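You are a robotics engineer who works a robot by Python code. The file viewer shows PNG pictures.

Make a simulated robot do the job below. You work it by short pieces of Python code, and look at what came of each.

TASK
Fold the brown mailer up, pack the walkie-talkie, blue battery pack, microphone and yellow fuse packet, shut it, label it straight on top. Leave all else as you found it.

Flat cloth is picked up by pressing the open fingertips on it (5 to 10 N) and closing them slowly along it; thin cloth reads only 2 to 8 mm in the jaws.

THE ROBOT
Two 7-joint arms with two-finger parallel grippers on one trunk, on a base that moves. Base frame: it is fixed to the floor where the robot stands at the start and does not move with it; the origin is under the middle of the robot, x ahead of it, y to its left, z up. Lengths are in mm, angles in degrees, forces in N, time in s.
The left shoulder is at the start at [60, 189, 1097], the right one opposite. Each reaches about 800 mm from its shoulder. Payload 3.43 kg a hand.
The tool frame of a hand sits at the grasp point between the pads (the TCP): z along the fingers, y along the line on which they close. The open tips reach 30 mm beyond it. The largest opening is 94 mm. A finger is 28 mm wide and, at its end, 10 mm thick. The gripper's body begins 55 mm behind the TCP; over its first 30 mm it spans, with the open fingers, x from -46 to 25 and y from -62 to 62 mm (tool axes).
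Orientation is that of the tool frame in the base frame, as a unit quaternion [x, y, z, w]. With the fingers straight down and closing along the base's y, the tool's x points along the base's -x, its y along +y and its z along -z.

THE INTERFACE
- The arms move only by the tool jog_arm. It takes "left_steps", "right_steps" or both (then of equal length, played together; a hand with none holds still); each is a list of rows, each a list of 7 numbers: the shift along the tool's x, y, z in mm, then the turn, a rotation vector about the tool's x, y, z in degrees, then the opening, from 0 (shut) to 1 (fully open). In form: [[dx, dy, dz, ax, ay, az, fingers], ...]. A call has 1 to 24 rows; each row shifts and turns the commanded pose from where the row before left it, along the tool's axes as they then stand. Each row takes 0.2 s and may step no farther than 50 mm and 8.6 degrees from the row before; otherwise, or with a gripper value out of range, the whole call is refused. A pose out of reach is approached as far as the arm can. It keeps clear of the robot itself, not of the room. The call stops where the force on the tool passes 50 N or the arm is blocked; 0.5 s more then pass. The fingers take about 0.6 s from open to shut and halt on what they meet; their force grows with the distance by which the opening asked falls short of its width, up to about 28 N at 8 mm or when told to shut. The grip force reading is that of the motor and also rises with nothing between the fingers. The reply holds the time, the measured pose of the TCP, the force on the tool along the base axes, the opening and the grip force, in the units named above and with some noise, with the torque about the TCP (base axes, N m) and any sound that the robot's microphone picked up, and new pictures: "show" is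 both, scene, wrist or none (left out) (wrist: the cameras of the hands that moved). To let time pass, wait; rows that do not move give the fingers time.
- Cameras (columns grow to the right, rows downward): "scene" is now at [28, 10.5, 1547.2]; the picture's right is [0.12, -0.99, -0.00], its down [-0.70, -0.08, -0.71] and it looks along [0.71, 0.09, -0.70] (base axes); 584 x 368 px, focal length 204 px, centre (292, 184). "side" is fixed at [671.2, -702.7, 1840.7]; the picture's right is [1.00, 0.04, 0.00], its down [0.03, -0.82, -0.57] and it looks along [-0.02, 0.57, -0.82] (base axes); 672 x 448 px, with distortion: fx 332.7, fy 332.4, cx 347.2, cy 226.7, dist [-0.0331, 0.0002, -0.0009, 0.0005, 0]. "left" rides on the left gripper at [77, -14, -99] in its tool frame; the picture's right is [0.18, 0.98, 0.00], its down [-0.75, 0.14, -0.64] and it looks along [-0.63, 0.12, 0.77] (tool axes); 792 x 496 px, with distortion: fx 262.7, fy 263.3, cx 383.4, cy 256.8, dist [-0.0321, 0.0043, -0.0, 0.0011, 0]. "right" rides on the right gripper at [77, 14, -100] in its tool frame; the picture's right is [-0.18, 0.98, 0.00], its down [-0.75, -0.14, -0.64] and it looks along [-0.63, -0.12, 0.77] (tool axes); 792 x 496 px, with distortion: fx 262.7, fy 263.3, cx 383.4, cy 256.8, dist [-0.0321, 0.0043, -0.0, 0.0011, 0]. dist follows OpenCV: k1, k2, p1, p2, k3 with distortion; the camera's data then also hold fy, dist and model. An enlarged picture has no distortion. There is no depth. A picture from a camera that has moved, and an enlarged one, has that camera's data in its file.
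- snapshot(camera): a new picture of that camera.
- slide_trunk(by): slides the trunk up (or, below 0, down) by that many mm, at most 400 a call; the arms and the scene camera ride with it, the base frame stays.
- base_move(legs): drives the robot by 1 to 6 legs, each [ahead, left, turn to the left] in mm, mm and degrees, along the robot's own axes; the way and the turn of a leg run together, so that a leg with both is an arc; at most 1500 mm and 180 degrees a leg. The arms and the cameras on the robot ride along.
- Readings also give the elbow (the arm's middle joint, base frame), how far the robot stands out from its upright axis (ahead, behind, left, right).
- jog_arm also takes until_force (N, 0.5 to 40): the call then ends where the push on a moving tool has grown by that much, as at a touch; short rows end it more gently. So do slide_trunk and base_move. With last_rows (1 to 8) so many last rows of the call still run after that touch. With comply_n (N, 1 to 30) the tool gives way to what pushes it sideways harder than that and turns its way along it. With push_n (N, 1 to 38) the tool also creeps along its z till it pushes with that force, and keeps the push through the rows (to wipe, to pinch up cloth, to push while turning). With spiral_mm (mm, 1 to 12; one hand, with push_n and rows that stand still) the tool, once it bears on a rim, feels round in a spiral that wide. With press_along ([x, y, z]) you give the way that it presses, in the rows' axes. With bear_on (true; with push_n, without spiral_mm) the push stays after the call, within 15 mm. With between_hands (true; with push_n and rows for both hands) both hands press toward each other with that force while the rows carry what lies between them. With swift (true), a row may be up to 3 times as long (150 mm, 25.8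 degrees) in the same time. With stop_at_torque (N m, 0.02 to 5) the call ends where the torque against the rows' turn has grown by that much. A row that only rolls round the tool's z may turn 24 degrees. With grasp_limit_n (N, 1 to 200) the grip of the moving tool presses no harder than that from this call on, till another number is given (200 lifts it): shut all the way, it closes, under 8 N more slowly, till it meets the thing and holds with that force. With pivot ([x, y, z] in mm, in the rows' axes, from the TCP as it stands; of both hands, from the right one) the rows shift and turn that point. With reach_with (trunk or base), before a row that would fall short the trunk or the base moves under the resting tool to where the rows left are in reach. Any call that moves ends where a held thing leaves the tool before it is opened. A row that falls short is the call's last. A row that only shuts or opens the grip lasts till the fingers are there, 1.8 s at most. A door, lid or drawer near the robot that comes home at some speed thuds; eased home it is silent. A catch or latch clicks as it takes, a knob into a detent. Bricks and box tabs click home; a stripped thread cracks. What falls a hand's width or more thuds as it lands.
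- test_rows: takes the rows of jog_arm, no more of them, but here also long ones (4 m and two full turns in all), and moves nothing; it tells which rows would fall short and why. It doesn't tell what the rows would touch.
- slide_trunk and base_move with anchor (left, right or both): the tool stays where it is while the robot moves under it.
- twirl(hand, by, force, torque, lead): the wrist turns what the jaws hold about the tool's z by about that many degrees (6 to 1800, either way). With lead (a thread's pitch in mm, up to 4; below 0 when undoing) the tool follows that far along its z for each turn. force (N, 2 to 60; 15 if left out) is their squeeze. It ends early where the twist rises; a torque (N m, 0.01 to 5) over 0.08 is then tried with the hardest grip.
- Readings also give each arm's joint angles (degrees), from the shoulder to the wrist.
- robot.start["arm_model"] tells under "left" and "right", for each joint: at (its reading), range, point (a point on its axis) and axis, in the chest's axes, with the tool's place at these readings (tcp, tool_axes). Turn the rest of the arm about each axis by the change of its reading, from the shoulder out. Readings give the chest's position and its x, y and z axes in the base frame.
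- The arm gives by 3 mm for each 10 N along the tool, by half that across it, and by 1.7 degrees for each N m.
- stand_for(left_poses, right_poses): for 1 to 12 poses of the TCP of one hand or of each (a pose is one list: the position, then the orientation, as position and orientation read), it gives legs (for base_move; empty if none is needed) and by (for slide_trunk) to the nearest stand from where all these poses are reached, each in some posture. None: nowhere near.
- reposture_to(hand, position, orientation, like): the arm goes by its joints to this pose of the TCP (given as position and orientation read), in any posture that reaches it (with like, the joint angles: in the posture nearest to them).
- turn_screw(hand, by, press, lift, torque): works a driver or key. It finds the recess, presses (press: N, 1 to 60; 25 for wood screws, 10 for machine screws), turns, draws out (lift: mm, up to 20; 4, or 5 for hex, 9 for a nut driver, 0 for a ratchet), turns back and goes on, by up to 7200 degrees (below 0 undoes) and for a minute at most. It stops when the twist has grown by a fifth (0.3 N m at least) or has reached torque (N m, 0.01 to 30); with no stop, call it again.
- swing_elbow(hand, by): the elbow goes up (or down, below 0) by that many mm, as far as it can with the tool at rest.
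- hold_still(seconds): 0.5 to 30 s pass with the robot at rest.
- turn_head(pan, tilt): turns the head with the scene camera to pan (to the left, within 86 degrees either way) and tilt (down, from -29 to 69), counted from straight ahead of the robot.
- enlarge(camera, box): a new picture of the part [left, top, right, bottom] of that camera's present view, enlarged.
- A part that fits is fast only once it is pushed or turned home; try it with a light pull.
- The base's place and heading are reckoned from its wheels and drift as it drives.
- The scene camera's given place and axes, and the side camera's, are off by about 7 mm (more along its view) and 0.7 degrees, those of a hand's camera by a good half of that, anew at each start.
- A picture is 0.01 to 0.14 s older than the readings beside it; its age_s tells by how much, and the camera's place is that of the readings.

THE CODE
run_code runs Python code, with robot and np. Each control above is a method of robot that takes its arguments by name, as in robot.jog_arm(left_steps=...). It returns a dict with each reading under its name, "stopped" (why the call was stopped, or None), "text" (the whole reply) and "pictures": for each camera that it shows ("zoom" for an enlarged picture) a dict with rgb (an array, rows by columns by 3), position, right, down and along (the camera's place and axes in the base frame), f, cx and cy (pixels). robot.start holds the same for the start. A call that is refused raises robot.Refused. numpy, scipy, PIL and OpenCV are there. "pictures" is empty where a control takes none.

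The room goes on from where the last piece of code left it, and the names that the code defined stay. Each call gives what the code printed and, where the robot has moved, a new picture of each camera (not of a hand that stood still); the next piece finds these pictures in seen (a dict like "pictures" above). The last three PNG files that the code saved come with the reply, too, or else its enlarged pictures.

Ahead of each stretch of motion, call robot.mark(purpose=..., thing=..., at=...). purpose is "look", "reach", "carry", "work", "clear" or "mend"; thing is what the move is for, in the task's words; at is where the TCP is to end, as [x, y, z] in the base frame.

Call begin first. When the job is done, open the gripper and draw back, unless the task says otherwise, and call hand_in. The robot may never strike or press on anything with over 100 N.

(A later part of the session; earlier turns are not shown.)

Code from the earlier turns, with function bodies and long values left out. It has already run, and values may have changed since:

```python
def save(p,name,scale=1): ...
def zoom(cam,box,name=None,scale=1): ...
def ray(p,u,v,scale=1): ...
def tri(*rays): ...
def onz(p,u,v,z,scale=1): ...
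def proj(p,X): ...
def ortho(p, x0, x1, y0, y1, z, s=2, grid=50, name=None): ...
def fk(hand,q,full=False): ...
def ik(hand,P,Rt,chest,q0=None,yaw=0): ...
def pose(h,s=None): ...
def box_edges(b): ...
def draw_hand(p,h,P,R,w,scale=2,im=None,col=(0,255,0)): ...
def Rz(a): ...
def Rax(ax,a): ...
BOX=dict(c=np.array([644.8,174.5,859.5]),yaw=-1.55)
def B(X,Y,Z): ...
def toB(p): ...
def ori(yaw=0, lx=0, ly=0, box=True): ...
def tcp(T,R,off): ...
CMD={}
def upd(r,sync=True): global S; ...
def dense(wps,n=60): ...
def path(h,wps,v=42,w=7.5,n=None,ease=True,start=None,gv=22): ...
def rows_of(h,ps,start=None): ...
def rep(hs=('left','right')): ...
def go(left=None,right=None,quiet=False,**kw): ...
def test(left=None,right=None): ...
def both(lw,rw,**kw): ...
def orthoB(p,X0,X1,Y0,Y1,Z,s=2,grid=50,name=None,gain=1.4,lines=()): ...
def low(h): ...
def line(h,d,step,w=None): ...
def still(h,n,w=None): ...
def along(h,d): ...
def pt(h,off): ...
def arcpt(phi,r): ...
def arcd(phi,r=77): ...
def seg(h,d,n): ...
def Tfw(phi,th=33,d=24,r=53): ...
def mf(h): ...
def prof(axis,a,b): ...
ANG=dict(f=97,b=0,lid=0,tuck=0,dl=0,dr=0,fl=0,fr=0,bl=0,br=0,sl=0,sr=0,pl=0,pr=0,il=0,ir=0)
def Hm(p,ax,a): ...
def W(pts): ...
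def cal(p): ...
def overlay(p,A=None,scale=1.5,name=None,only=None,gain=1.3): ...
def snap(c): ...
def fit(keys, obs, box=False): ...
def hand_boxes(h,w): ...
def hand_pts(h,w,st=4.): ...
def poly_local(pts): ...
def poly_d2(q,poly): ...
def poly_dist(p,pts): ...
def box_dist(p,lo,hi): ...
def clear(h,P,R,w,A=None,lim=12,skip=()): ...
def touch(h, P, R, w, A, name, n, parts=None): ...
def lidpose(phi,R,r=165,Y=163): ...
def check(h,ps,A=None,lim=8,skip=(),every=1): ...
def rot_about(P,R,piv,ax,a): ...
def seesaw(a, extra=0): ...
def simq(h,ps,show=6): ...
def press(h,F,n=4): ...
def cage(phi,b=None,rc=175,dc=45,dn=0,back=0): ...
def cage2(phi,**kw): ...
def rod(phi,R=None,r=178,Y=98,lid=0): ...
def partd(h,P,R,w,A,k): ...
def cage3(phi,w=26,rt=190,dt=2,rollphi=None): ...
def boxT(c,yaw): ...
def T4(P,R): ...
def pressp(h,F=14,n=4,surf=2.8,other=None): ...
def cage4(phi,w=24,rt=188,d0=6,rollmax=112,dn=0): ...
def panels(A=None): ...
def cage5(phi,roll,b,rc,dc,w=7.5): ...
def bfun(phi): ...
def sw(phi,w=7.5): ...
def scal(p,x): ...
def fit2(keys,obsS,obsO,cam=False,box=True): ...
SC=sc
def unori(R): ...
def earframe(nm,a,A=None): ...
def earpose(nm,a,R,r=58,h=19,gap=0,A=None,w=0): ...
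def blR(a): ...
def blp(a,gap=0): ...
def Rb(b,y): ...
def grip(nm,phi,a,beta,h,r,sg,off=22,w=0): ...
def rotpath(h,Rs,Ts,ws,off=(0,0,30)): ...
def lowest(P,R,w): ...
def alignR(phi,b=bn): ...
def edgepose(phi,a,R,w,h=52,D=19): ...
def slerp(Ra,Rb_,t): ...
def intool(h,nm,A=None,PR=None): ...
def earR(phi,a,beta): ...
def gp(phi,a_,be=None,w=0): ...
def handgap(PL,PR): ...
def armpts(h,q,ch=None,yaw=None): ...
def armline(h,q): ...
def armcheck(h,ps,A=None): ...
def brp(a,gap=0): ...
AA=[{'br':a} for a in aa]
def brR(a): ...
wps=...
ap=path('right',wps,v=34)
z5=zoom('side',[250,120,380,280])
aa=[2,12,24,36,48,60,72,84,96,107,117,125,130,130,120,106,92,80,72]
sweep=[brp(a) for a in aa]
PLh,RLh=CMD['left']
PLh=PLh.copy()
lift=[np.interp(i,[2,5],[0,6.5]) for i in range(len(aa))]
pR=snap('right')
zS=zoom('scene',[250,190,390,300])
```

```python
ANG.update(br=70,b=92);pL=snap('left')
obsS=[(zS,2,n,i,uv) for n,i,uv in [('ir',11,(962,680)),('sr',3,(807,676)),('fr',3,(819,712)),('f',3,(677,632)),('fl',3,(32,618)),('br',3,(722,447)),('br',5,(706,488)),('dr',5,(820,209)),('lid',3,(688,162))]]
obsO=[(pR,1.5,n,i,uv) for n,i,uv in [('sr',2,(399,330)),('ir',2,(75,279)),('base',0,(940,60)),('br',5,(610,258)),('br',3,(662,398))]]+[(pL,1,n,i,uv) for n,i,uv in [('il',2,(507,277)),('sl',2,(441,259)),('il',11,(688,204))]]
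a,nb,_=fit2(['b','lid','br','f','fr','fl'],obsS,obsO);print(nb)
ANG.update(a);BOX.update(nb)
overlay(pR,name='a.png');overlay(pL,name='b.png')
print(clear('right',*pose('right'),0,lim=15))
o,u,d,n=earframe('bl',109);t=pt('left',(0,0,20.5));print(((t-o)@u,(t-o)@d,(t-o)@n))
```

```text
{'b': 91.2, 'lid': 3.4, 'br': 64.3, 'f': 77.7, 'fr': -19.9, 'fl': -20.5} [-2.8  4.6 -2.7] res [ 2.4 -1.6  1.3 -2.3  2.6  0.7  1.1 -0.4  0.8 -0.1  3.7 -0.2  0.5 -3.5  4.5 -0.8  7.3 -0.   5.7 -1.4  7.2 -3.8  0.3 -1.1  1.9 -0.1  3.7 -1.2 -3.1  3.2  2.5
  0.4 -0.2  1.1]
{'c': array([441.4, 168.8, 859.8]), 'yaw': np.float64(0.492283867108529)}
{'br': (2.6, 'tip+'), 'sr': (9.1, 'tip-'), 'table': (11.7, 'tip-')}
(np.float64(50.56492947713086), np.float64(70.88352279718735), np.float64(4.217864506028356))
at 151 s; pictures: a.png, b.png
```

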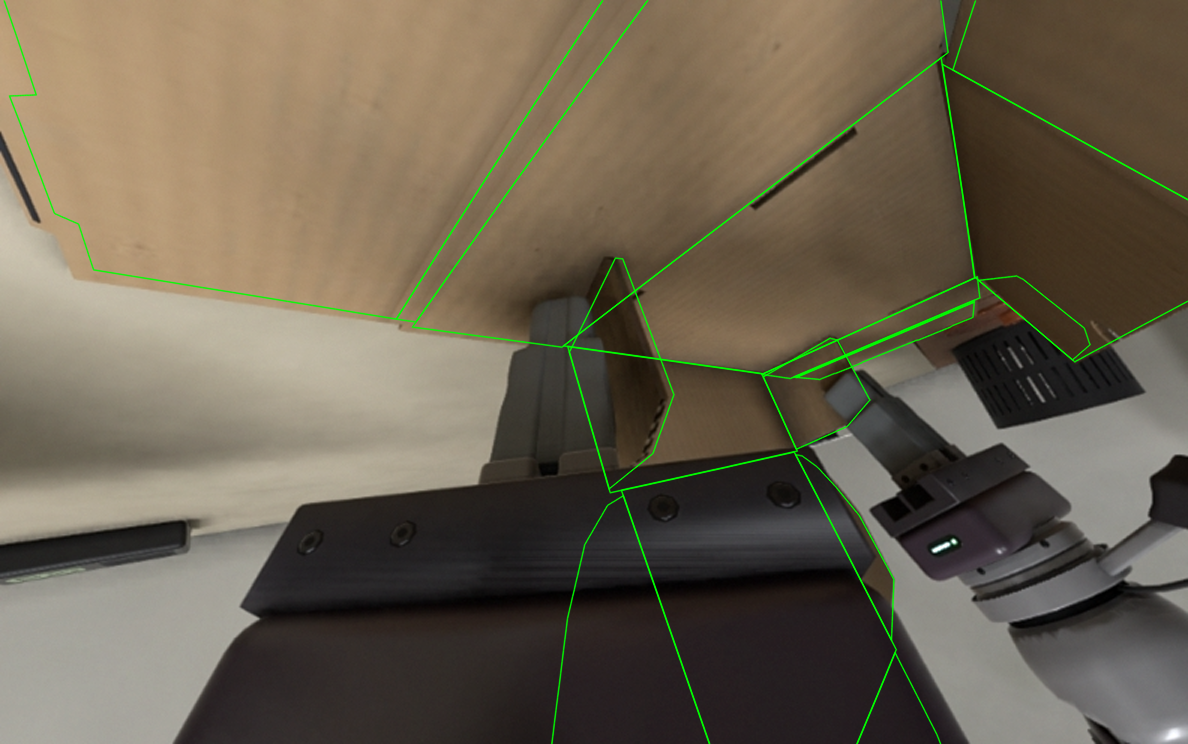

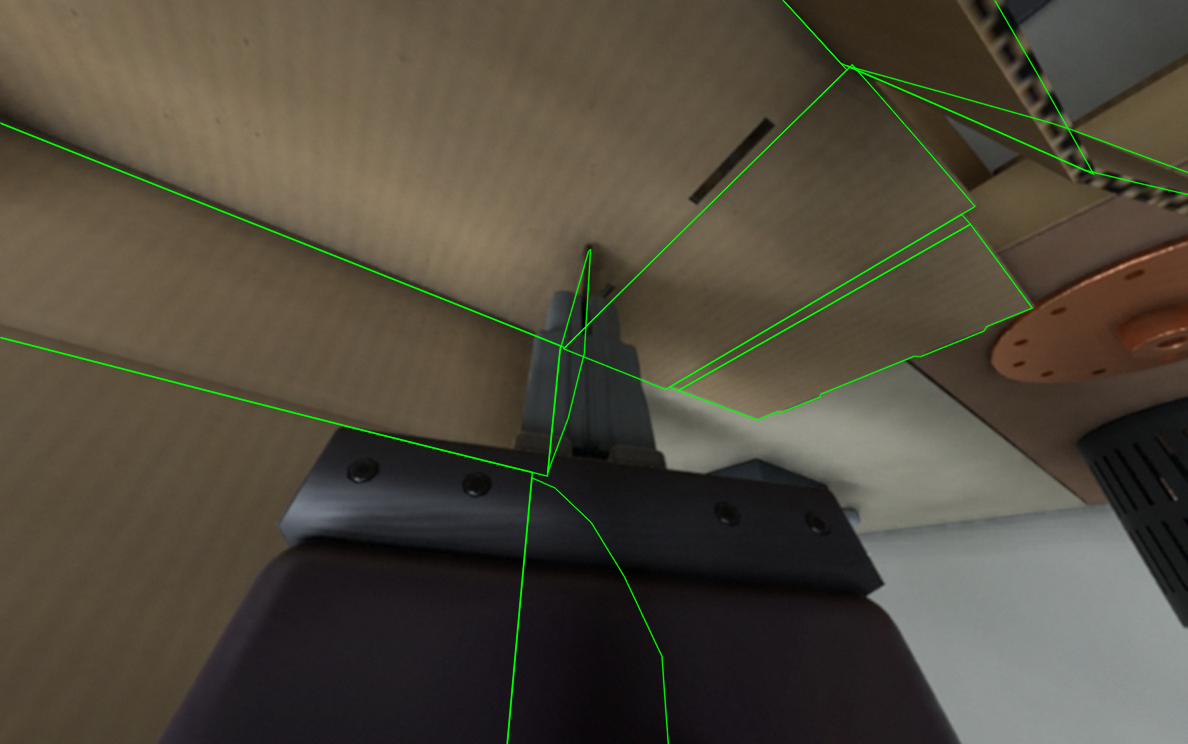

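```python
BOX['c']=BOX['c']+[1.5,-2.5,0];ANG.update(f=78.5,b=91.5,lid=2.5)
def brR(a): return ori(np.interp(a,[0,60,150],[60,52,50]),np.interp(a,[0,30,60,90,130,155],[-15,-15,-15,-17,-16,-15]),-np.interp(a,[0,60,90,130,150],[30,31,29,24,22]))
def frR(a): return ori(np.interp(a,[-20,60,160],[45,40,30]),np.interp(a,[-20,40,90,160],[-14,-12,-6,0]),-np.interp(a,[-20,60,90,160],[14,18,18,14]))
def frp(a,gap=0): return earpose('fr',a,frR(a),r=59,h=22,gap=gap)
aa=[74,86,99,112,124,135,144,151,155,155,146,130,112,95]
sweep=[brp(a) for a in aa];AA=[{'br':a} for a in aa]
check('right',sweep,AA,lim=20,skip=('br',));armcheck('right',sweep,AA)
wps=rotpath('right',[ori(50,-14,-22),ori(47,-13,-17),frR(-20)],[(-22,-190,28),(-92,-232,28),(-140,-208,26)],[0,0,0])+[frp(-20,8)]
ap=path('right',wps,v=34,start=sweep[-1],ease=False)
ANG.update(br=84)
check('right',ap,lim=20);armcheck('right',ap);simq('right',sweep+ap,6)
af=list(range(-20,161,15));sf=[frp(a) for a in af];AF=[{'fr':a} for a in af]
check('right',sf,AF,lim=20);armcheck('right',sf,AF);simq('right',ap+sf,8);test(right=sweep[::3]+ap+sf)
```

```text
right 14 rows; near: {'sr': (10.4, 'tip-', 0), 'table': (13.0, 'tip-', 0), 'base': (11.6, 'tip-', 4), 'dr': (5.9, 'body', 8), 'lid': (10.3, 'body', 8)}
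  arm to sign, lid, other arm; hand gap [129.  41. 133. 100.] [0 9 9 8]
right 8 rows; near: {'br': (10.6, 'tip+', 0), 'sr': (14.1, 'tip-', 0), 'table': (16.7, 'tip-', 0), 'pr': (18.7, 'tip-', 1), 'ir': (18.8, 'tip-', 2), 'fr': (3.2, 'fin-', 7)}
  arm to sign, lid, other arm; hand gap [159. 102. 217. 181.] [0 0 7 7]
    0 [   9    6   88   64   74   33 -125    0]
    4 [  -4    1   90   67   81   23 -121    0]
    8 [ -10    9   80   68   78   19 -112    0]
    13 [   5    1   92   65   80   29 -127    0]
    17 [  18  -15   92   87   69   23 -131    0]
    21 [   4  -17   90  105  123   18 -171    4]
    max step [10.6  5.1  4.9 10.5 24.8  3.8 22.8] max err 5.3
right 13 rows; near: {'fr': (-1.3, 'fin-', 0), 'sr': (16.5, 'tip-', 3), 'pr': (17.2, 'tip-', 3), 'br': (11.5, 'tip-', 8), 'f': (18.7, 'tip+', 12)}
  arm to sign, lid, other arm; hand gap [186.  67.  98.  82.] [ 7 11 12 12]
    0 [   8   -3   91   71   75   28 -126    0]
    3 [  18  -16   93   87   69   23 -131    0]
    6 [  15  -17   87  109  113   19 -171    5]
    9 [   7  -12   86  104  119   18 -169    0]
    11 [   8    1   72  104  111   19 -160    0]
    14 [   3   18   49  108   98   19 -139    0]
    17 [  -8   30   32  113   91   16 -116    0]
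    20 [ -17   35   23  117   88   13 -101    0]
    max step [10.6  6.6  8.6 10.5 24.8  2.2 22.8] max err 5.3
right hand would fall short: row 11, 12 (row 11: joint 2, 7 at its end (1 is at the shoulder); short by 7.0 mm and 1.0 degrees; another posture of the arm reaches the last pose; with reach_with the robot looks for a place from which the rows are in reach)
at 151 s; pictures: scene, side
```

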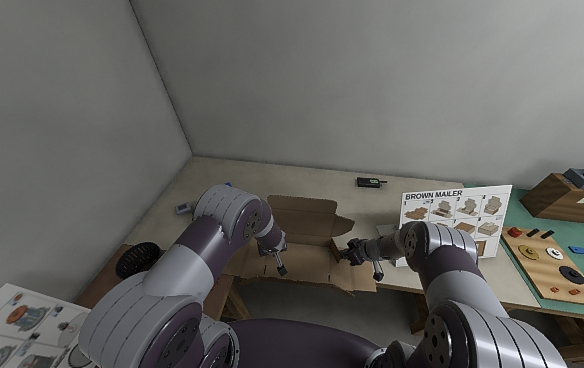

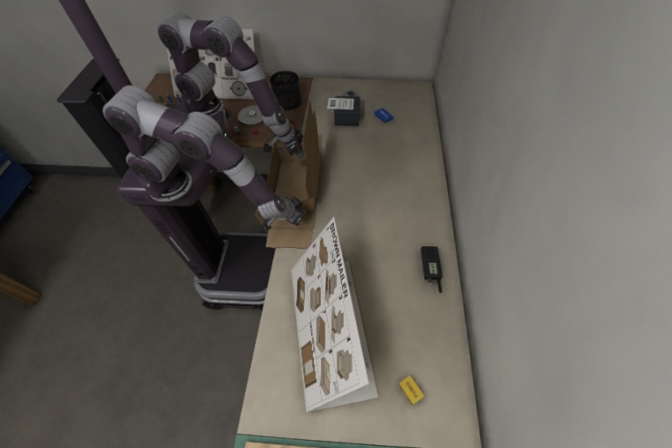

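```python
def brR(a): return ori(np.interp(a,[0,60,150],[60,52,46]),np.interp(a,[0,30,60,90,130,155],[-15,-15,-15,-17,-19,-20]),-np.interp(a,[0,60,90,130,150],[30,31,29,24,22]))
def frR(a): return ori(np.interp(a,[-20,60,160],[14,18,22]),np.interp(a,[-20,40,90,160],[-12,-11,-6,0]),-np.interp(a,[-20,60,90,160],[16,18,18,14]))
sweep=[brp(a) for a in aa];ANG.update(br=66)
check('right',sweep,AA,lim=14,skip=('br',))
ANG.update(br=84)
wps=rotpath('right',[ori(38,-14,-22),ori(22,-12,-17),frR(-20)],[(-22,-190,28),(-92,-234,28),(-143,-208,26)],[0,0,0])+[frp(-20,10)]
ap=path('right',wps,v=34,start=sweep[-1],ease=False)
check('right',ap,lim=14);sf=[frp(a) for a in af];check('right',sf,AF,lim=14);o_=simq('right',sweep+ap+sf,8)
t_=robot.test_rows(right_steps=rows_of('right',sweep[::3]+ap+sf[::2]))['text'];print(t_)
if 'every row' in t_:
    robot.mark(purpose='work',thing='brown mailer: back right ear',at=[float(x) for x in sweep[8][0]])
    r=go(right=sweep[:10],quiet=True);rep();zA=zoom('scene',[250,190,390,300]);overlay(scal(zA,SC),{'br':150},name='c.png',scale=2)
    robot.mark(purpose='reach',thing='brown mailer: front right ear',at=[float(x) for x in ap[-1][0]])
    n_=len(sweep[10:]+ap)
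    r=go(right=sweep[10:]+ap,left=[(PLh+[0,0,np.interp(i,[n_-5,n_-2],[6.5,-1])],RLh,0) for i in range(n_)],quiet=True);rep()
    pR=snap('right');overlay(pR,name='a.png');zS=zoom('scene',[250,190,390,300]);overlay(scal(zS,SC),name='b.png',scale=2)
```

```text
right 14 rows; near: {'sr': (10.4, 'tip-', 0), 'table': (13.0, 'tip-', 0), 'base': (11.3, 'tip-', 4)}
right 8 rows; near: {'br': (11.4, 'tip+', 0), 'sr': (13.8, 'tip-', 0), 'fr': (4.8, 'tip+', 5)}
right 13 rows; near: {'fr': (-1.4, 'tip-', 0), 'br': (12.4, 'tip-', 8)}
    0 [   9    6   88   64   74   33 -125    0]
    5 [  -8   -1   93   65   90   20 -122    0]
    10 [ -10    0   92   64   90   18 -120    0]
    15 [  11   -3   86   80   74   25 -119    0]
    19 [  21  -17   88  103   89   19 -124    0]
    24 [   9   -3   77  103  106   19 -129    0]
    29 [   0   20   47  106   88   18 -105    0]
    34 [-17  31  31 112  80  14 -86   0]
    max step [10.5  5.9  7.6  7.2 17.9  4.4 11.2] max err 0.0
right hand would fall short: row 12, 13 (row 12: the arm would meet the robot's body; short by 21.0 mm and 2.0 degrees; another posture of the arm reaches the last pose; with reach_with the robot looks for a place from which the rows are in reach)
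at 151 s; pictures: scene, side
```

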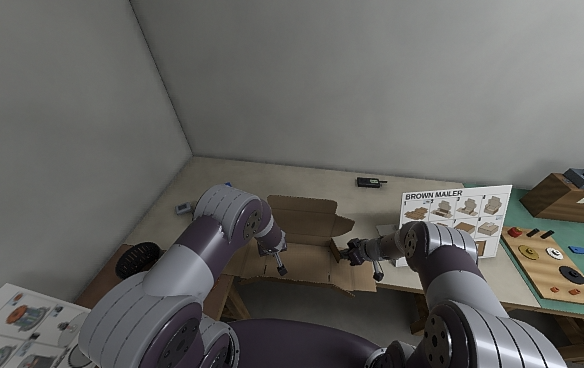

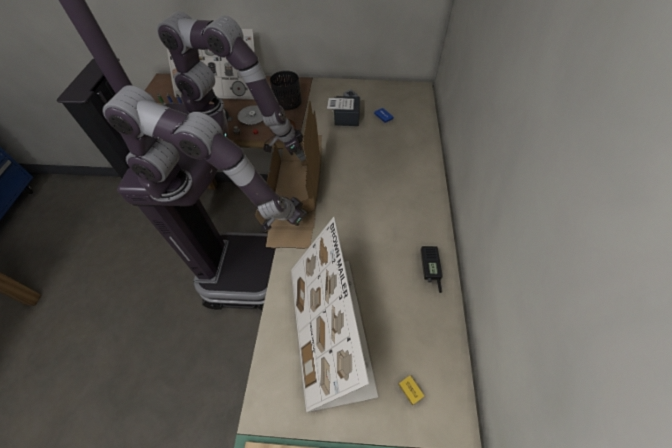

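```python
def tst(h,ps): return robot.test_rows(**{h+'_steps':rows_of(h,ps)})['text'][:150]
for yaw,lx,ly in[(30,-4,-20),(40,-4,-20),(45,-8,-24),(30,0,-20),(55,-6,-25),(25,-6,-16)]:
    R=ori(yaw,lx,ly);pp=rotpath('right',[ori(45,-10,-22),R,R],[(-22,-190,28),(-92,-236,28),(-146,-208,26)],[0,0,0])+[earpose('fr',-20,R,r=59,h=22,gap=12),earpose('fr',30,R,r=59,h=22)]
    print(yaw,lx,ly,tst('right',pp))
for yaw,lx,ly,Y in[(0,-33,-12,-185),(30,-33,-12,-200),(0,-33,-25,-240),(20,-30,-30,-270),(45,-30,-35,-280),(0,-25,-30,-280),(-30,-30,-30,-280)]:
    R=ori(yaw,lx,ly);pp=rotpath('right',[ori(30,-10,-22),R,R],[(-60,-190,40),(-110,Y,0),(-78,Y,-22)],[0,0,0])
    print(yaw,lx,ly,Y,tst('right',pp),clear('right',*pp[-1],lim=20))
```

```text
30 -4 -20 every row is in reach
40 -4 -20 every row is in reach
45 -8 -24 every row is in reach
30 0 -20 every row is in reach
55 -6 -25 every row is in reach
25 -6 -16 right hand would fall short: row 4, 5 (row 4: the arm would meet the robot's body; short by 36.0 mm and 0.0 degrees; another posture of the arm reache
0 -33 -12 -185 right hand would fall short: row 2, 3 (row 2: the arm would meet the robot's body; short by 23.0 mm and 11.0 degrees; the last pose is in reach with t {'fr': (-1.4, 'fin+'), 'sr': (-1.4, 'tip+'), 'pr': (1.8, 'fin-'), 'ir': (8.9, 'fin-')}
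30 -33 -12 -200 right hand would fall short: row 2, 3 (row 2: joint 2, 3, 7 at its end (1 is at the shoulder); short by 30.0 mm and 10.0 degrees; the last pose is in  {'fr': (-1.4, 'root+'), 'sr': (-1.3, 'tip-'), 'pr': (-0.8, 'tip-'), 'ir': (-0.2, 'fin-')}
0 -33 -25 -240 every row is in reach {'ir': (-1.1, 'tip+')}
20 -30 -30 -270 every row is in reach {'ir': (-1.2, 'fin-')}
45 -30 -35 -280 every row is in reach {'ir': (-0.3, 'tip-')}
0 -25 -30 -280 every row is in reach {'ir': (-0.9, 'tip+')}
-30 -30 -30 -280 every row is in reach {'ir': (0.0, 'tip+')}
at 151 s; pictures: scene, side
```

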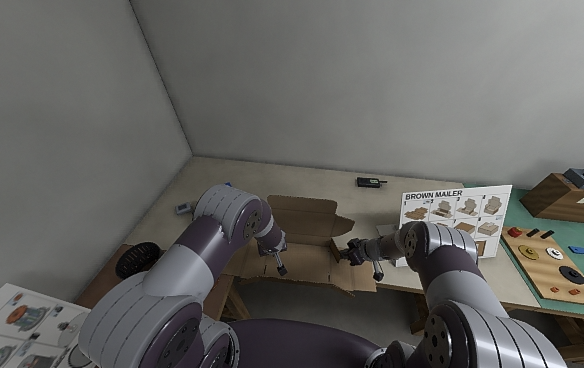

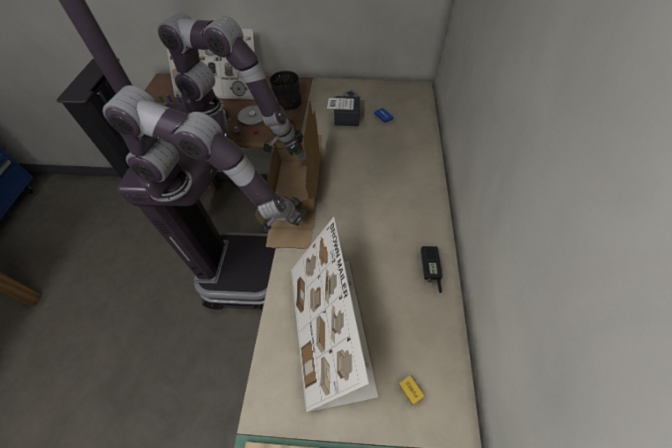

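```python
def frR(a): return ori(np.interp(a,[-20,60,160],[38,34,30]),np.interp(a,[-20,40,90,160],[-5,-7,-5,0]),-np.interp(a,[-20,60,90,160],[22,20,18,14]))
wps=rotpath('right',[ori(45,-13,-23),ori(40,-7,-22),frR(-20)],[(-22,-190,28),(-92,-236,28),(-148,-206,26)],[0,0,0])+[frp(-20,14)]
ap=path('right',wps,v=32,start=sweep[-1],ease=False)
check('right',ap,lim=14);sf=[frp(a) for a in af];check('right',sf,AF,lim=14)
t_=tst('right',sweep[::3]+ap+sf[::2]);print(t_)
if 'every row' in t_:
    robot.mark(purpose='work',thing='brown mailer: back right ear',at=[float(x) for x in sweep[8][0]])
    r=go(right=sweep[:10],quiet=True);rep();zA=zoom('scene',[250,190,390,300]);overlay(scal(zA,SC),{'br':150},name='c.png',scale=2)
    robot.mark(purpose='reach',thing='brown mailer: front right ear',at=[float(x) for x in ap[-1][0]])
    n_=len(sweep[10:]+ap)
    r=go(right=sweep[10:]+ap,left=[(PLh+[0,0,np.interp(i,[n_-5,n_-2],[6.5,-1])],RLh,0) for i in range(n_)],quiet=True);rep()
    pR=snap('right');overlay(pR,name='a.png');zS=zoom('scene',[250,190,390,300]);overlay(scal(zS,SC),name='b.png',scale=2)
```

```text
right 8 rows; near: {'br': (11.8, 'tip+', 0), 'sr': (14.0, 'tip-', 0), 'fr': (0.9, 'fin-', 7)}
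right 13 rows; near: {'fr': (-1.4, 'fin-', 1), 'br': (11.5, 'tip-', 8)}
every row is in reach
left tcp [448.9 265.3 929.6] tipsB [ 16.5 102.3  41.6] err [ 2.1 -2.  -0.1] [ 0.2  0.  -0.3] F [0.5, 0.7, 2.1] T [0.03, -0.01, 0.01] w 1.9 g 28.3 q [-17   4  71  88  94 -12 -58]
right tcp [474.8  75.1 907.3] tipsB [ 41.4 -80.9  21.4] err [ 0.1 -1.8 -1. ] [ 0.1 -0.1  0.1] F [-0.9, -0.7, -0.3] T [-0.03, 0.03, -0.01] w 0.1 g 22.1 q [ -11    1   91   64   93   17 -121]
t 153.0 stopped: None {"right joints allow a turn about the tool's z of": [350.0, -60.0], 'stops so far': '2, the hardest at 67 N'}
left tcp [447.2 265.9 929.2] tipsB [ 15.2 102.9  41.3] err [ 0.4 -1.4  7. ] [ 0.2 -0.8 -0.1] F [1.4, 0.7, 16.8] T [0.08, -0.15, 0.07] w 1.9 g 28.0 q [-17   2  73  87  93 -12 -57]
right tcp [306.2 -14.9 897.5] tipsB [-135.6 -168.7   10. ] err [-1.1  1.5 -3.1] [ 0.2 -0.2 -0. ] F [0.5, 0.3, 0.1] T [-0.01, 0.0, 0.02] w 0.1 g 21.8 q [  12  -17   96   94   74   24 -121]
t 156.6 stopped: None {"left joints allow a turn about the tool's z of": [170.0, -270.0], "right joints allow a turn about the tool's z of": [20.0, -50.0], 'stops so far': '2, the hardest at 67 N'}
at 157 s; pictures: scene, right, side, c.png, a.png, b.png
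```

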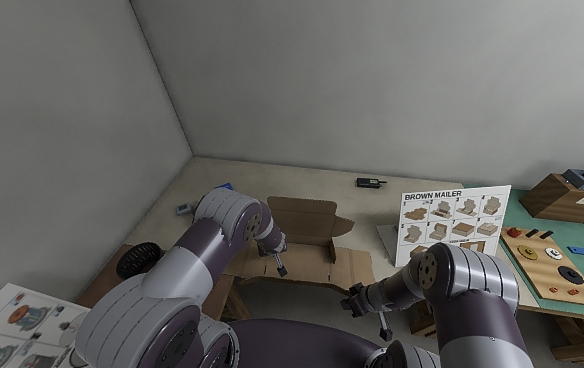

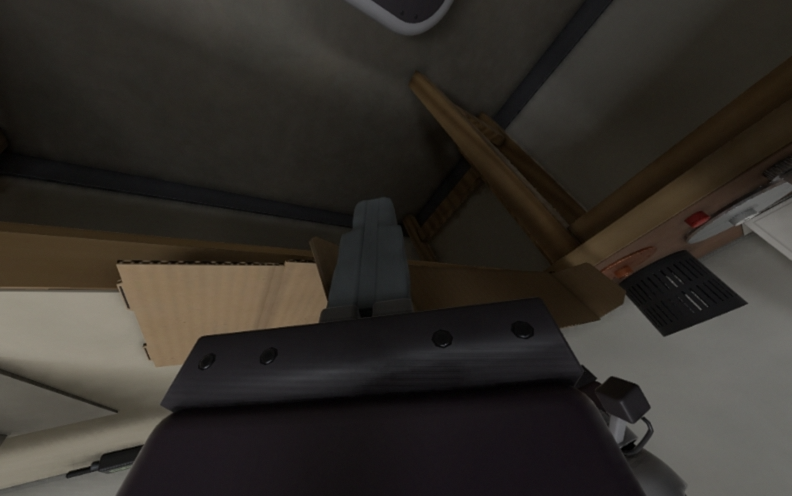

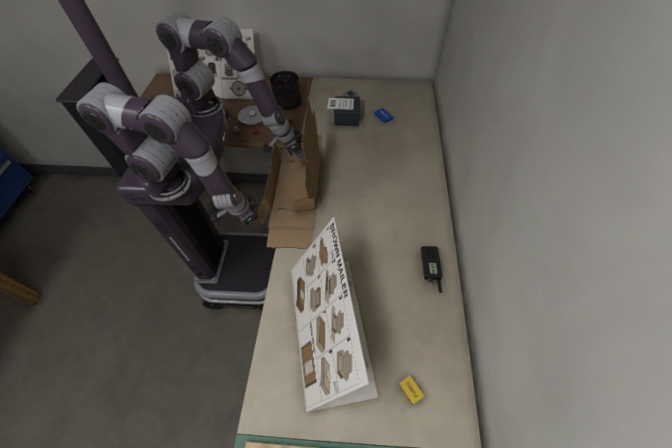

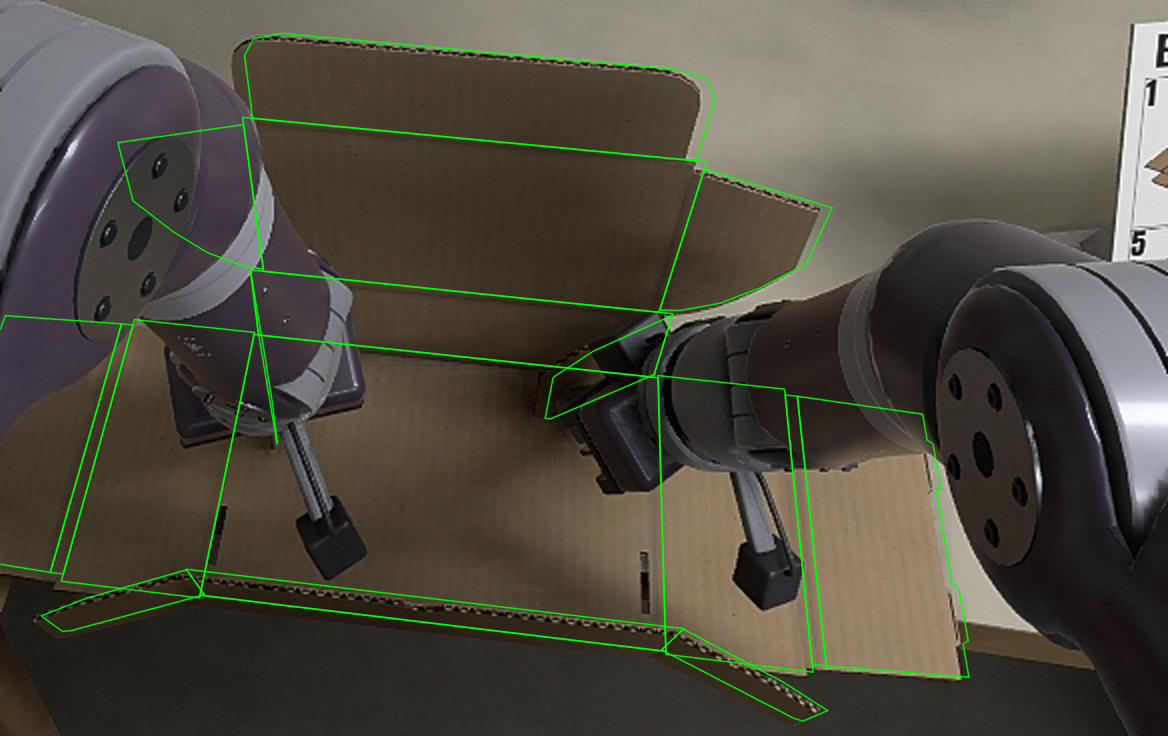

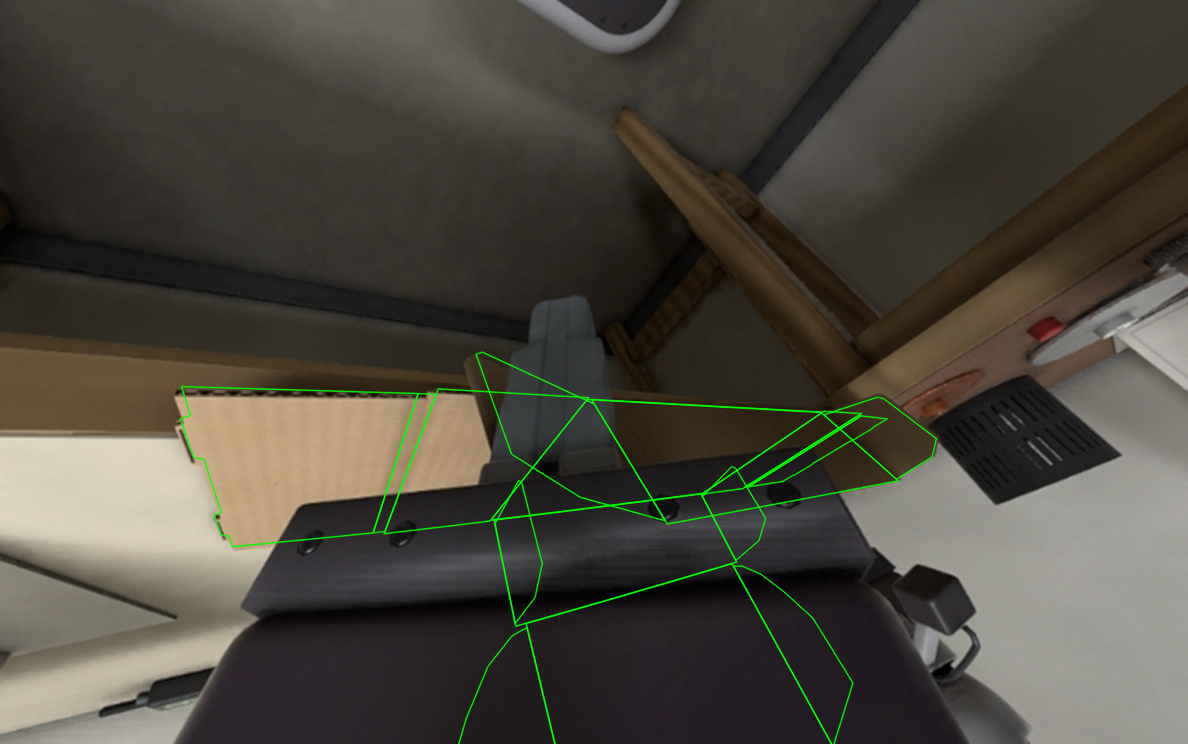

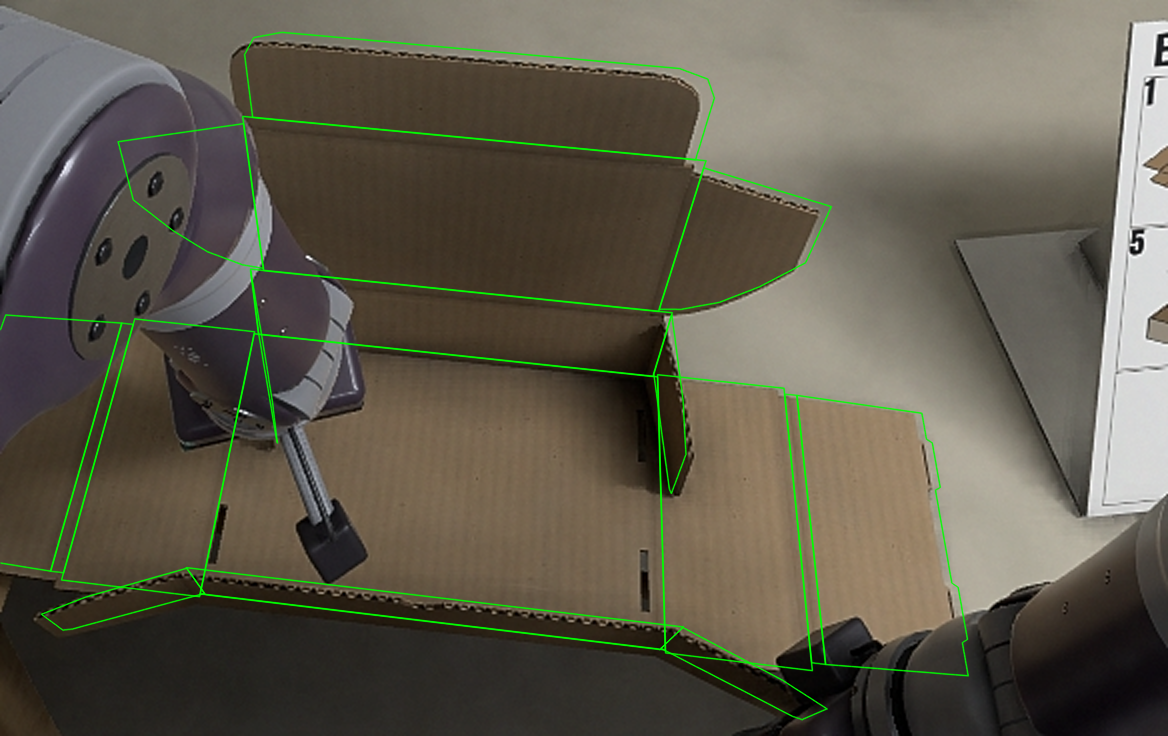

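```python
ANG.update(br=78)
af2=[-17,-8,5,20,36,52,68,84,100,115,128,139,147,151]
sf=[frp(a) for a in af2]
robot.mark(purpose='work',thing='brown mailer: front right ear',at=[float(x) for x in sf[-1][0]])
r=go(right=sf,quiet=True);rep()
ANG.update(fr=150)
pR=snap('right');overlay(pR,name='a.png');zS=zoom('scene',[250,190,390,300]);overlay(scal(zS,SC),name='b.png',scale=2);pL=snap('left');overlay(pL,name='c.png')
```

```text
left tcp [447.1 266.  929.1] tipsB [ 15.1 103.   41.2] err [ 0.3 -1.3  6.9] [ 0.2 -0.8 -0.1] F [0.6, 0.9, 18.2] T [0.03, -0.02, 0.05] w 1.9 g 27.8 q [-17   2  74  86  93 -12 -57]
right tcp [401.7  74.9 920.2] tipsB [-41.5 -83.5  31.4] err [ 1.8 -1.3 -0.2] [ 0.  -0.3 -0.2] F [0.9, 0.3, -0.7] T [-0.01, -0.01, -0.01] w 0.1 g 21.9 q [-15  16  56  95  59  16 -73]
t 159.9 stopped: None {"right joints allow a turn about the tool's z of": [290.0, -130.0], 'stops so far': '2, the hardest at 67 N'}
at 160 s; pictures: scene, right, side, a.png, b.png, c.png
```

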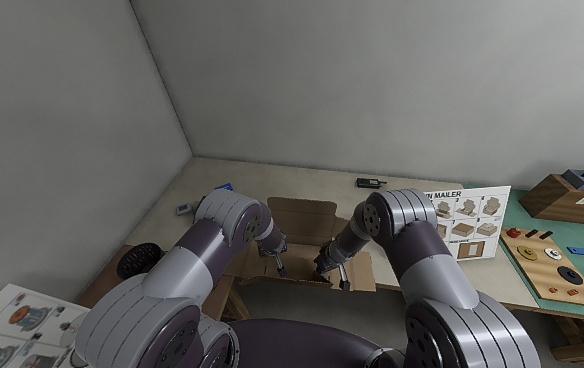

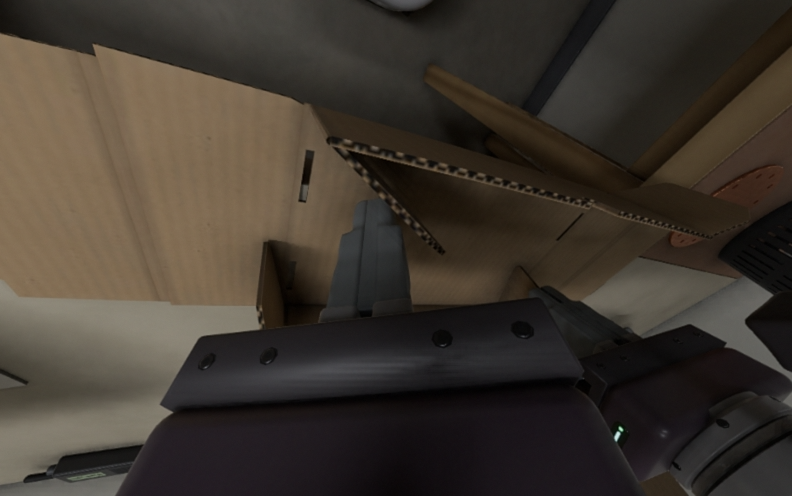

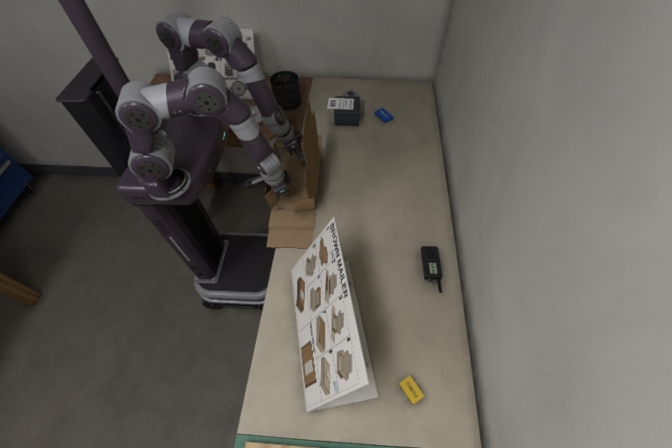

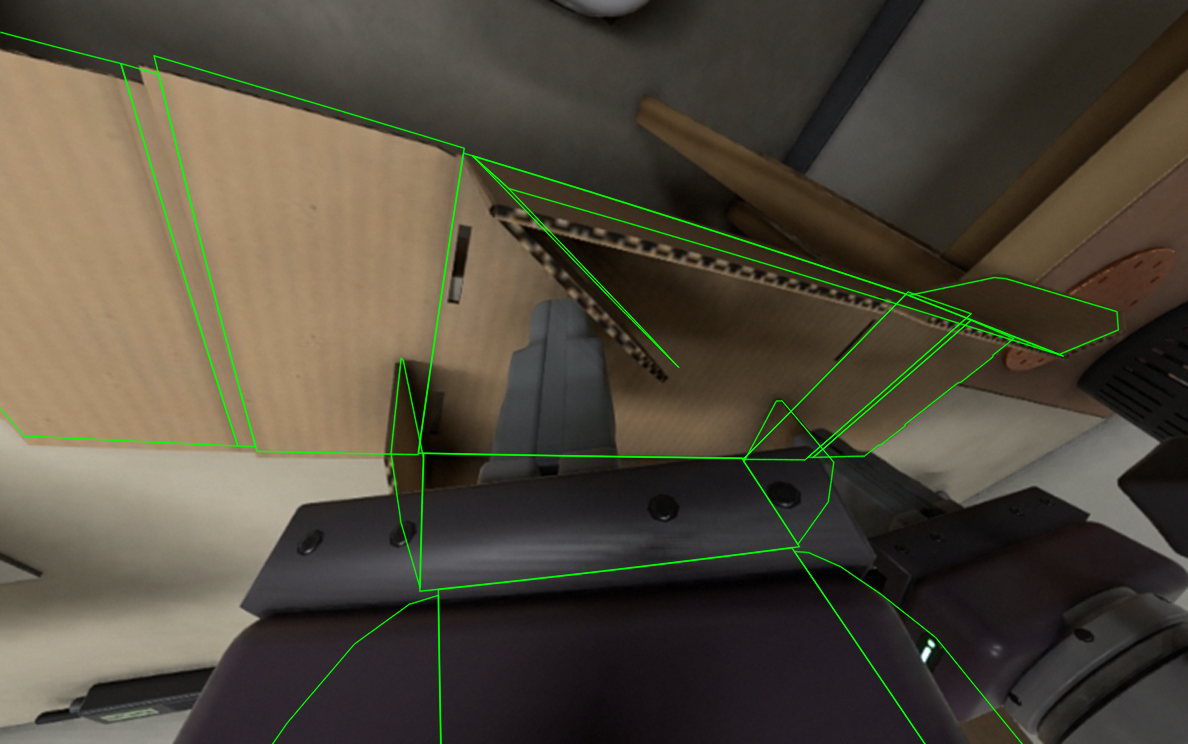

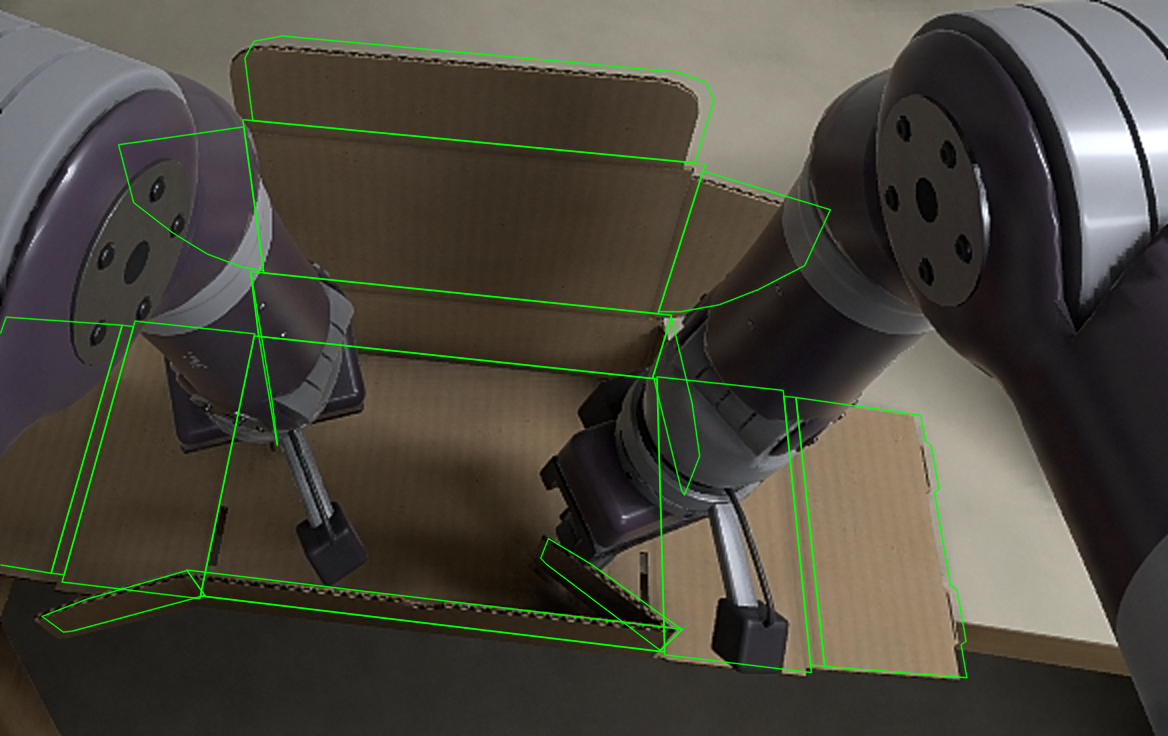

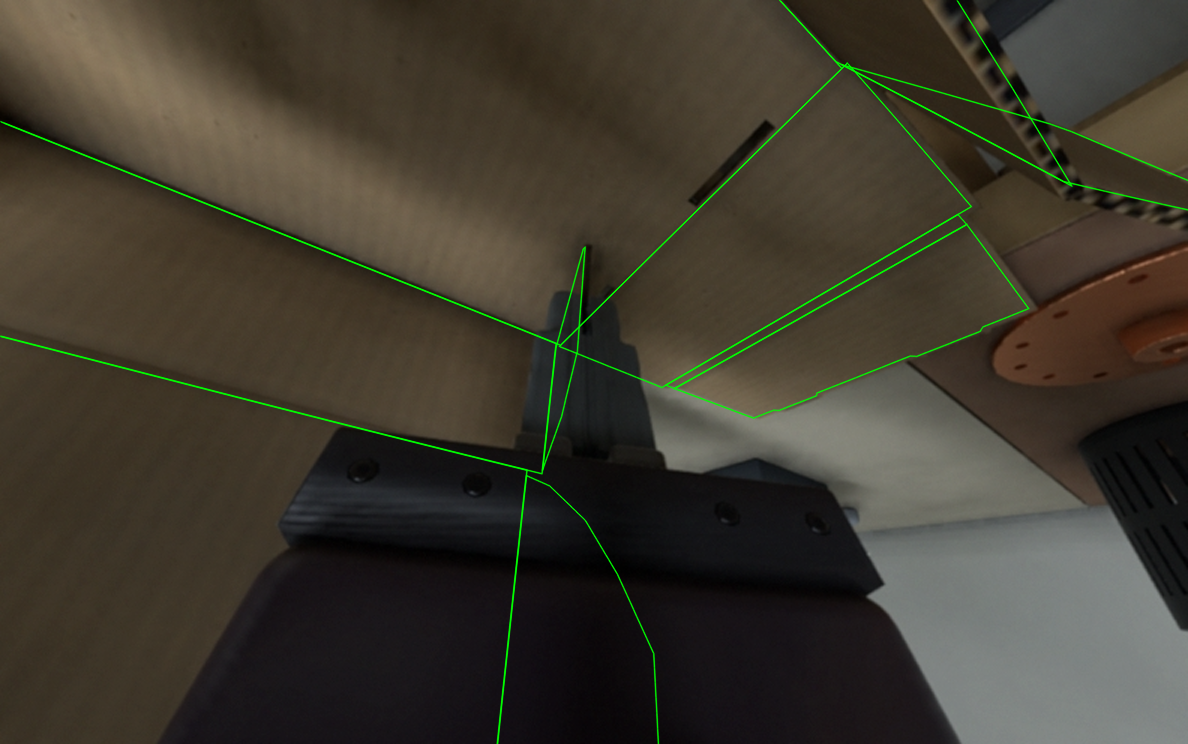

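```python
a0,_,_=fit2(['f','fr'],[],[(pR,1.5,'f',3,(493,211)),(pR,1.5,'fr',3,(665,379))],box=False)
sf=[frp(a) for a in (155,159,163,163)]
r=go(right=sf,quiet=True);rep()
pR=snap('right');overlay(pR,{'f':81,'fr':160},name='a.png')
```

```text
{'f': 81.6, 'fr': 147.8} [0. 0. 0.] res [ 2.1  0.4 -0.4 -0.5]
left tcp [447.1 266.  929.1] tipsB [ 15.1 103.   41.2] err [ 0.3 -1.3  6.9] [ 0.2 -0.8 -0.1] F [2.2, 1.7, 17.4] T [-0.01, 0.05, 0.01] w 1.9 g 28.4 q [-17   2  74  86  93 -12 -57]
right tcp [393.3  83.6 920. ] tipsB [-50.1 -75.   31.1] err [ 1.9 -0.5  1.3] [-0.  -0.4  0.1] F [0.2, -0.3, 1.0] T [-0.02, -0.01, -0.01] w 0.1 g 21.7 q [-17  16  56  96  60  16 -72]
t 160.8 stopped: None {"right joints allow a turn about the tool's z of": [290.0, -130.0], 'stops so far': '2, the hardest at 67 N'}
at 161 s; pictures: scene, right, side, a.png
```

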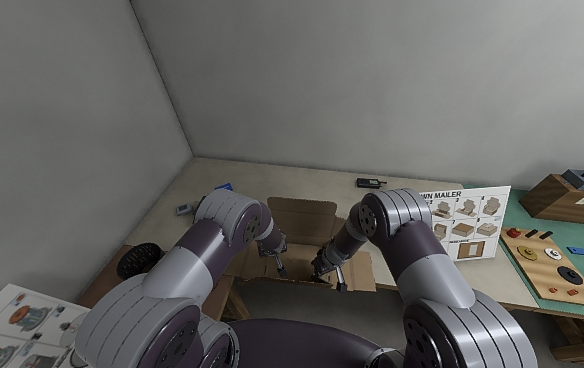

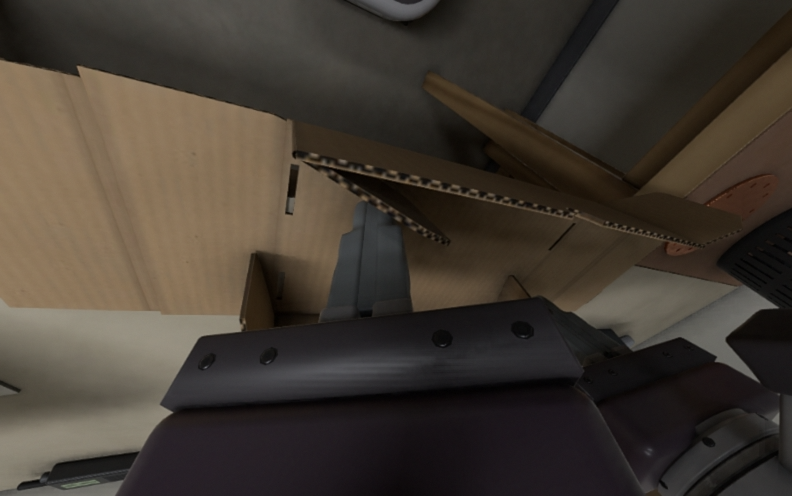

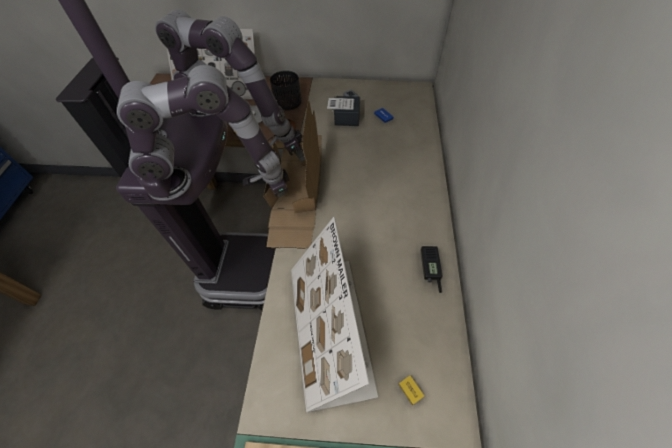

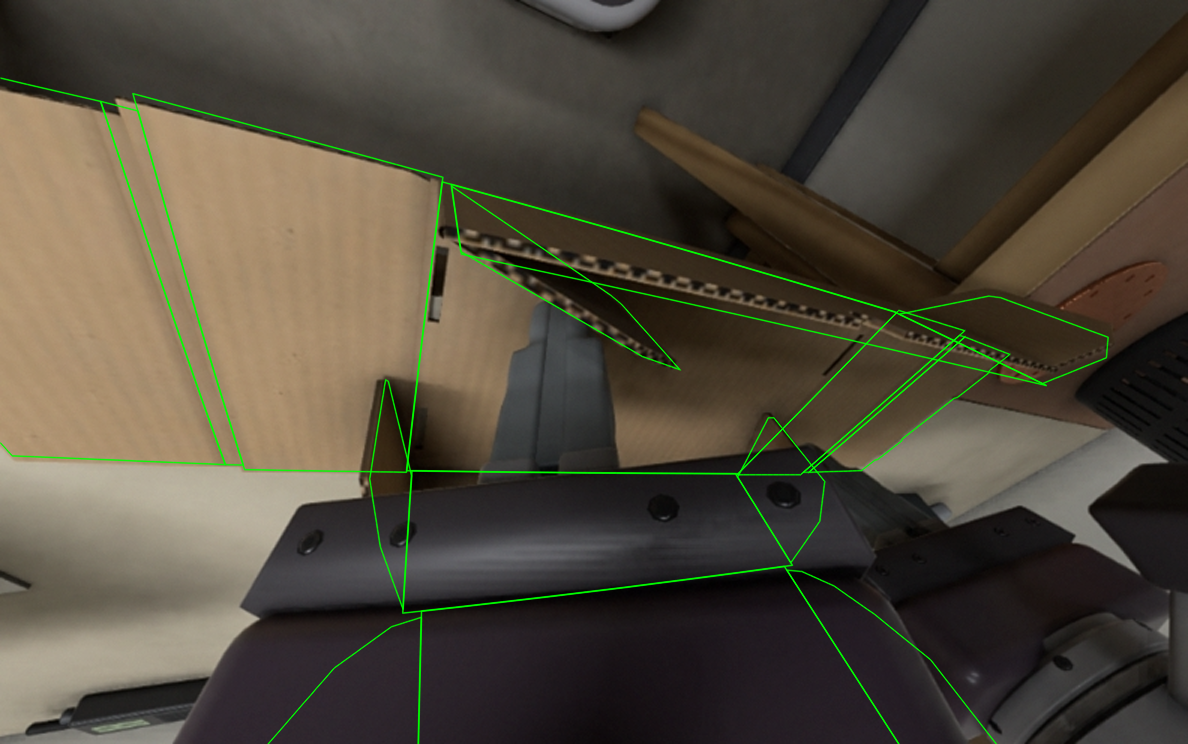

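```python
a0,_,_=fit2(['f','fr'],[],[(pR,1.5,'f',3,(440,233)),(pR,1.5,'fr',3,(675,363))],box=False)
ANG.update(fr=84,f=80)
def brR(a): return ori(np.interp(a,[60,170],[42,40]),np.interp(a,[60,90,130,170],[-10,-14,-20,-26]),-np.interp(a,[60,90,130,170],[24,25,22,20]))
ret=[frp(a) for a in (156,140,120,100,82)]
lk=path('right',[brp(68,2)],v=24,start=ret[-1],ease=False)
aa=[80,95,110,125,138,150,160,167,171,171]
sweep=[brp(a) for a in aa];AA=[{'br':a-6} for a in aa]
check('right',lk,lim=14);check('right',sweep,AA,lim=20,skip=('br',));armcheck('right',sweep,AA);simq('right',ret+lk+sweep,6);print(tst('right',ret+lk+sweep))
```

```text
{'f': 78.8, 'fr': 158.9} [0. 0. 0.] res [4.6 0.8 2.  1.8]
right 3 rows; near: {'fr': (6.5, 'tip+', 0), 'br': (2.7, 'tip+', 1), 'sr': (11.8, 'tip-', 2)}
right 10 rows; near: {'sr': (11.1, 'tip-', 1), 'table': (13.7, 'tip-', 1), 'base': (11.5, 'tip-', 3), 'fr': (-1.4, 'cam', 7), 'f': (9.4, 'cam', 7), 'b': (8.6, 'tip-', 8), 'dr': (12.5, 'body', 8), 'lid': (13.8, 'body', 8)}
  arm to sign, lid, other arm; hand gap [139.  66. 110.  87.] [0 0 9 8]
    0 [-16  17  55  95  58  16 -72   0]
    3 [ -4  11  65  90  61  20 -88   0]
    7 [   6   14   73   72   66   28 -108    0]
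    10 [  -2    1   90   68   85   22 -117    0]
    14 [ -14    0   94   63  116   14 -136    0]
    17 [ -15    2   94   61  122   13 -141    0]
    max step [5.5 4.8 6.  5.6 9.  3.1 6.6] max err 0.0
every row is in reach
at 161 s; pictures: scene, side
```

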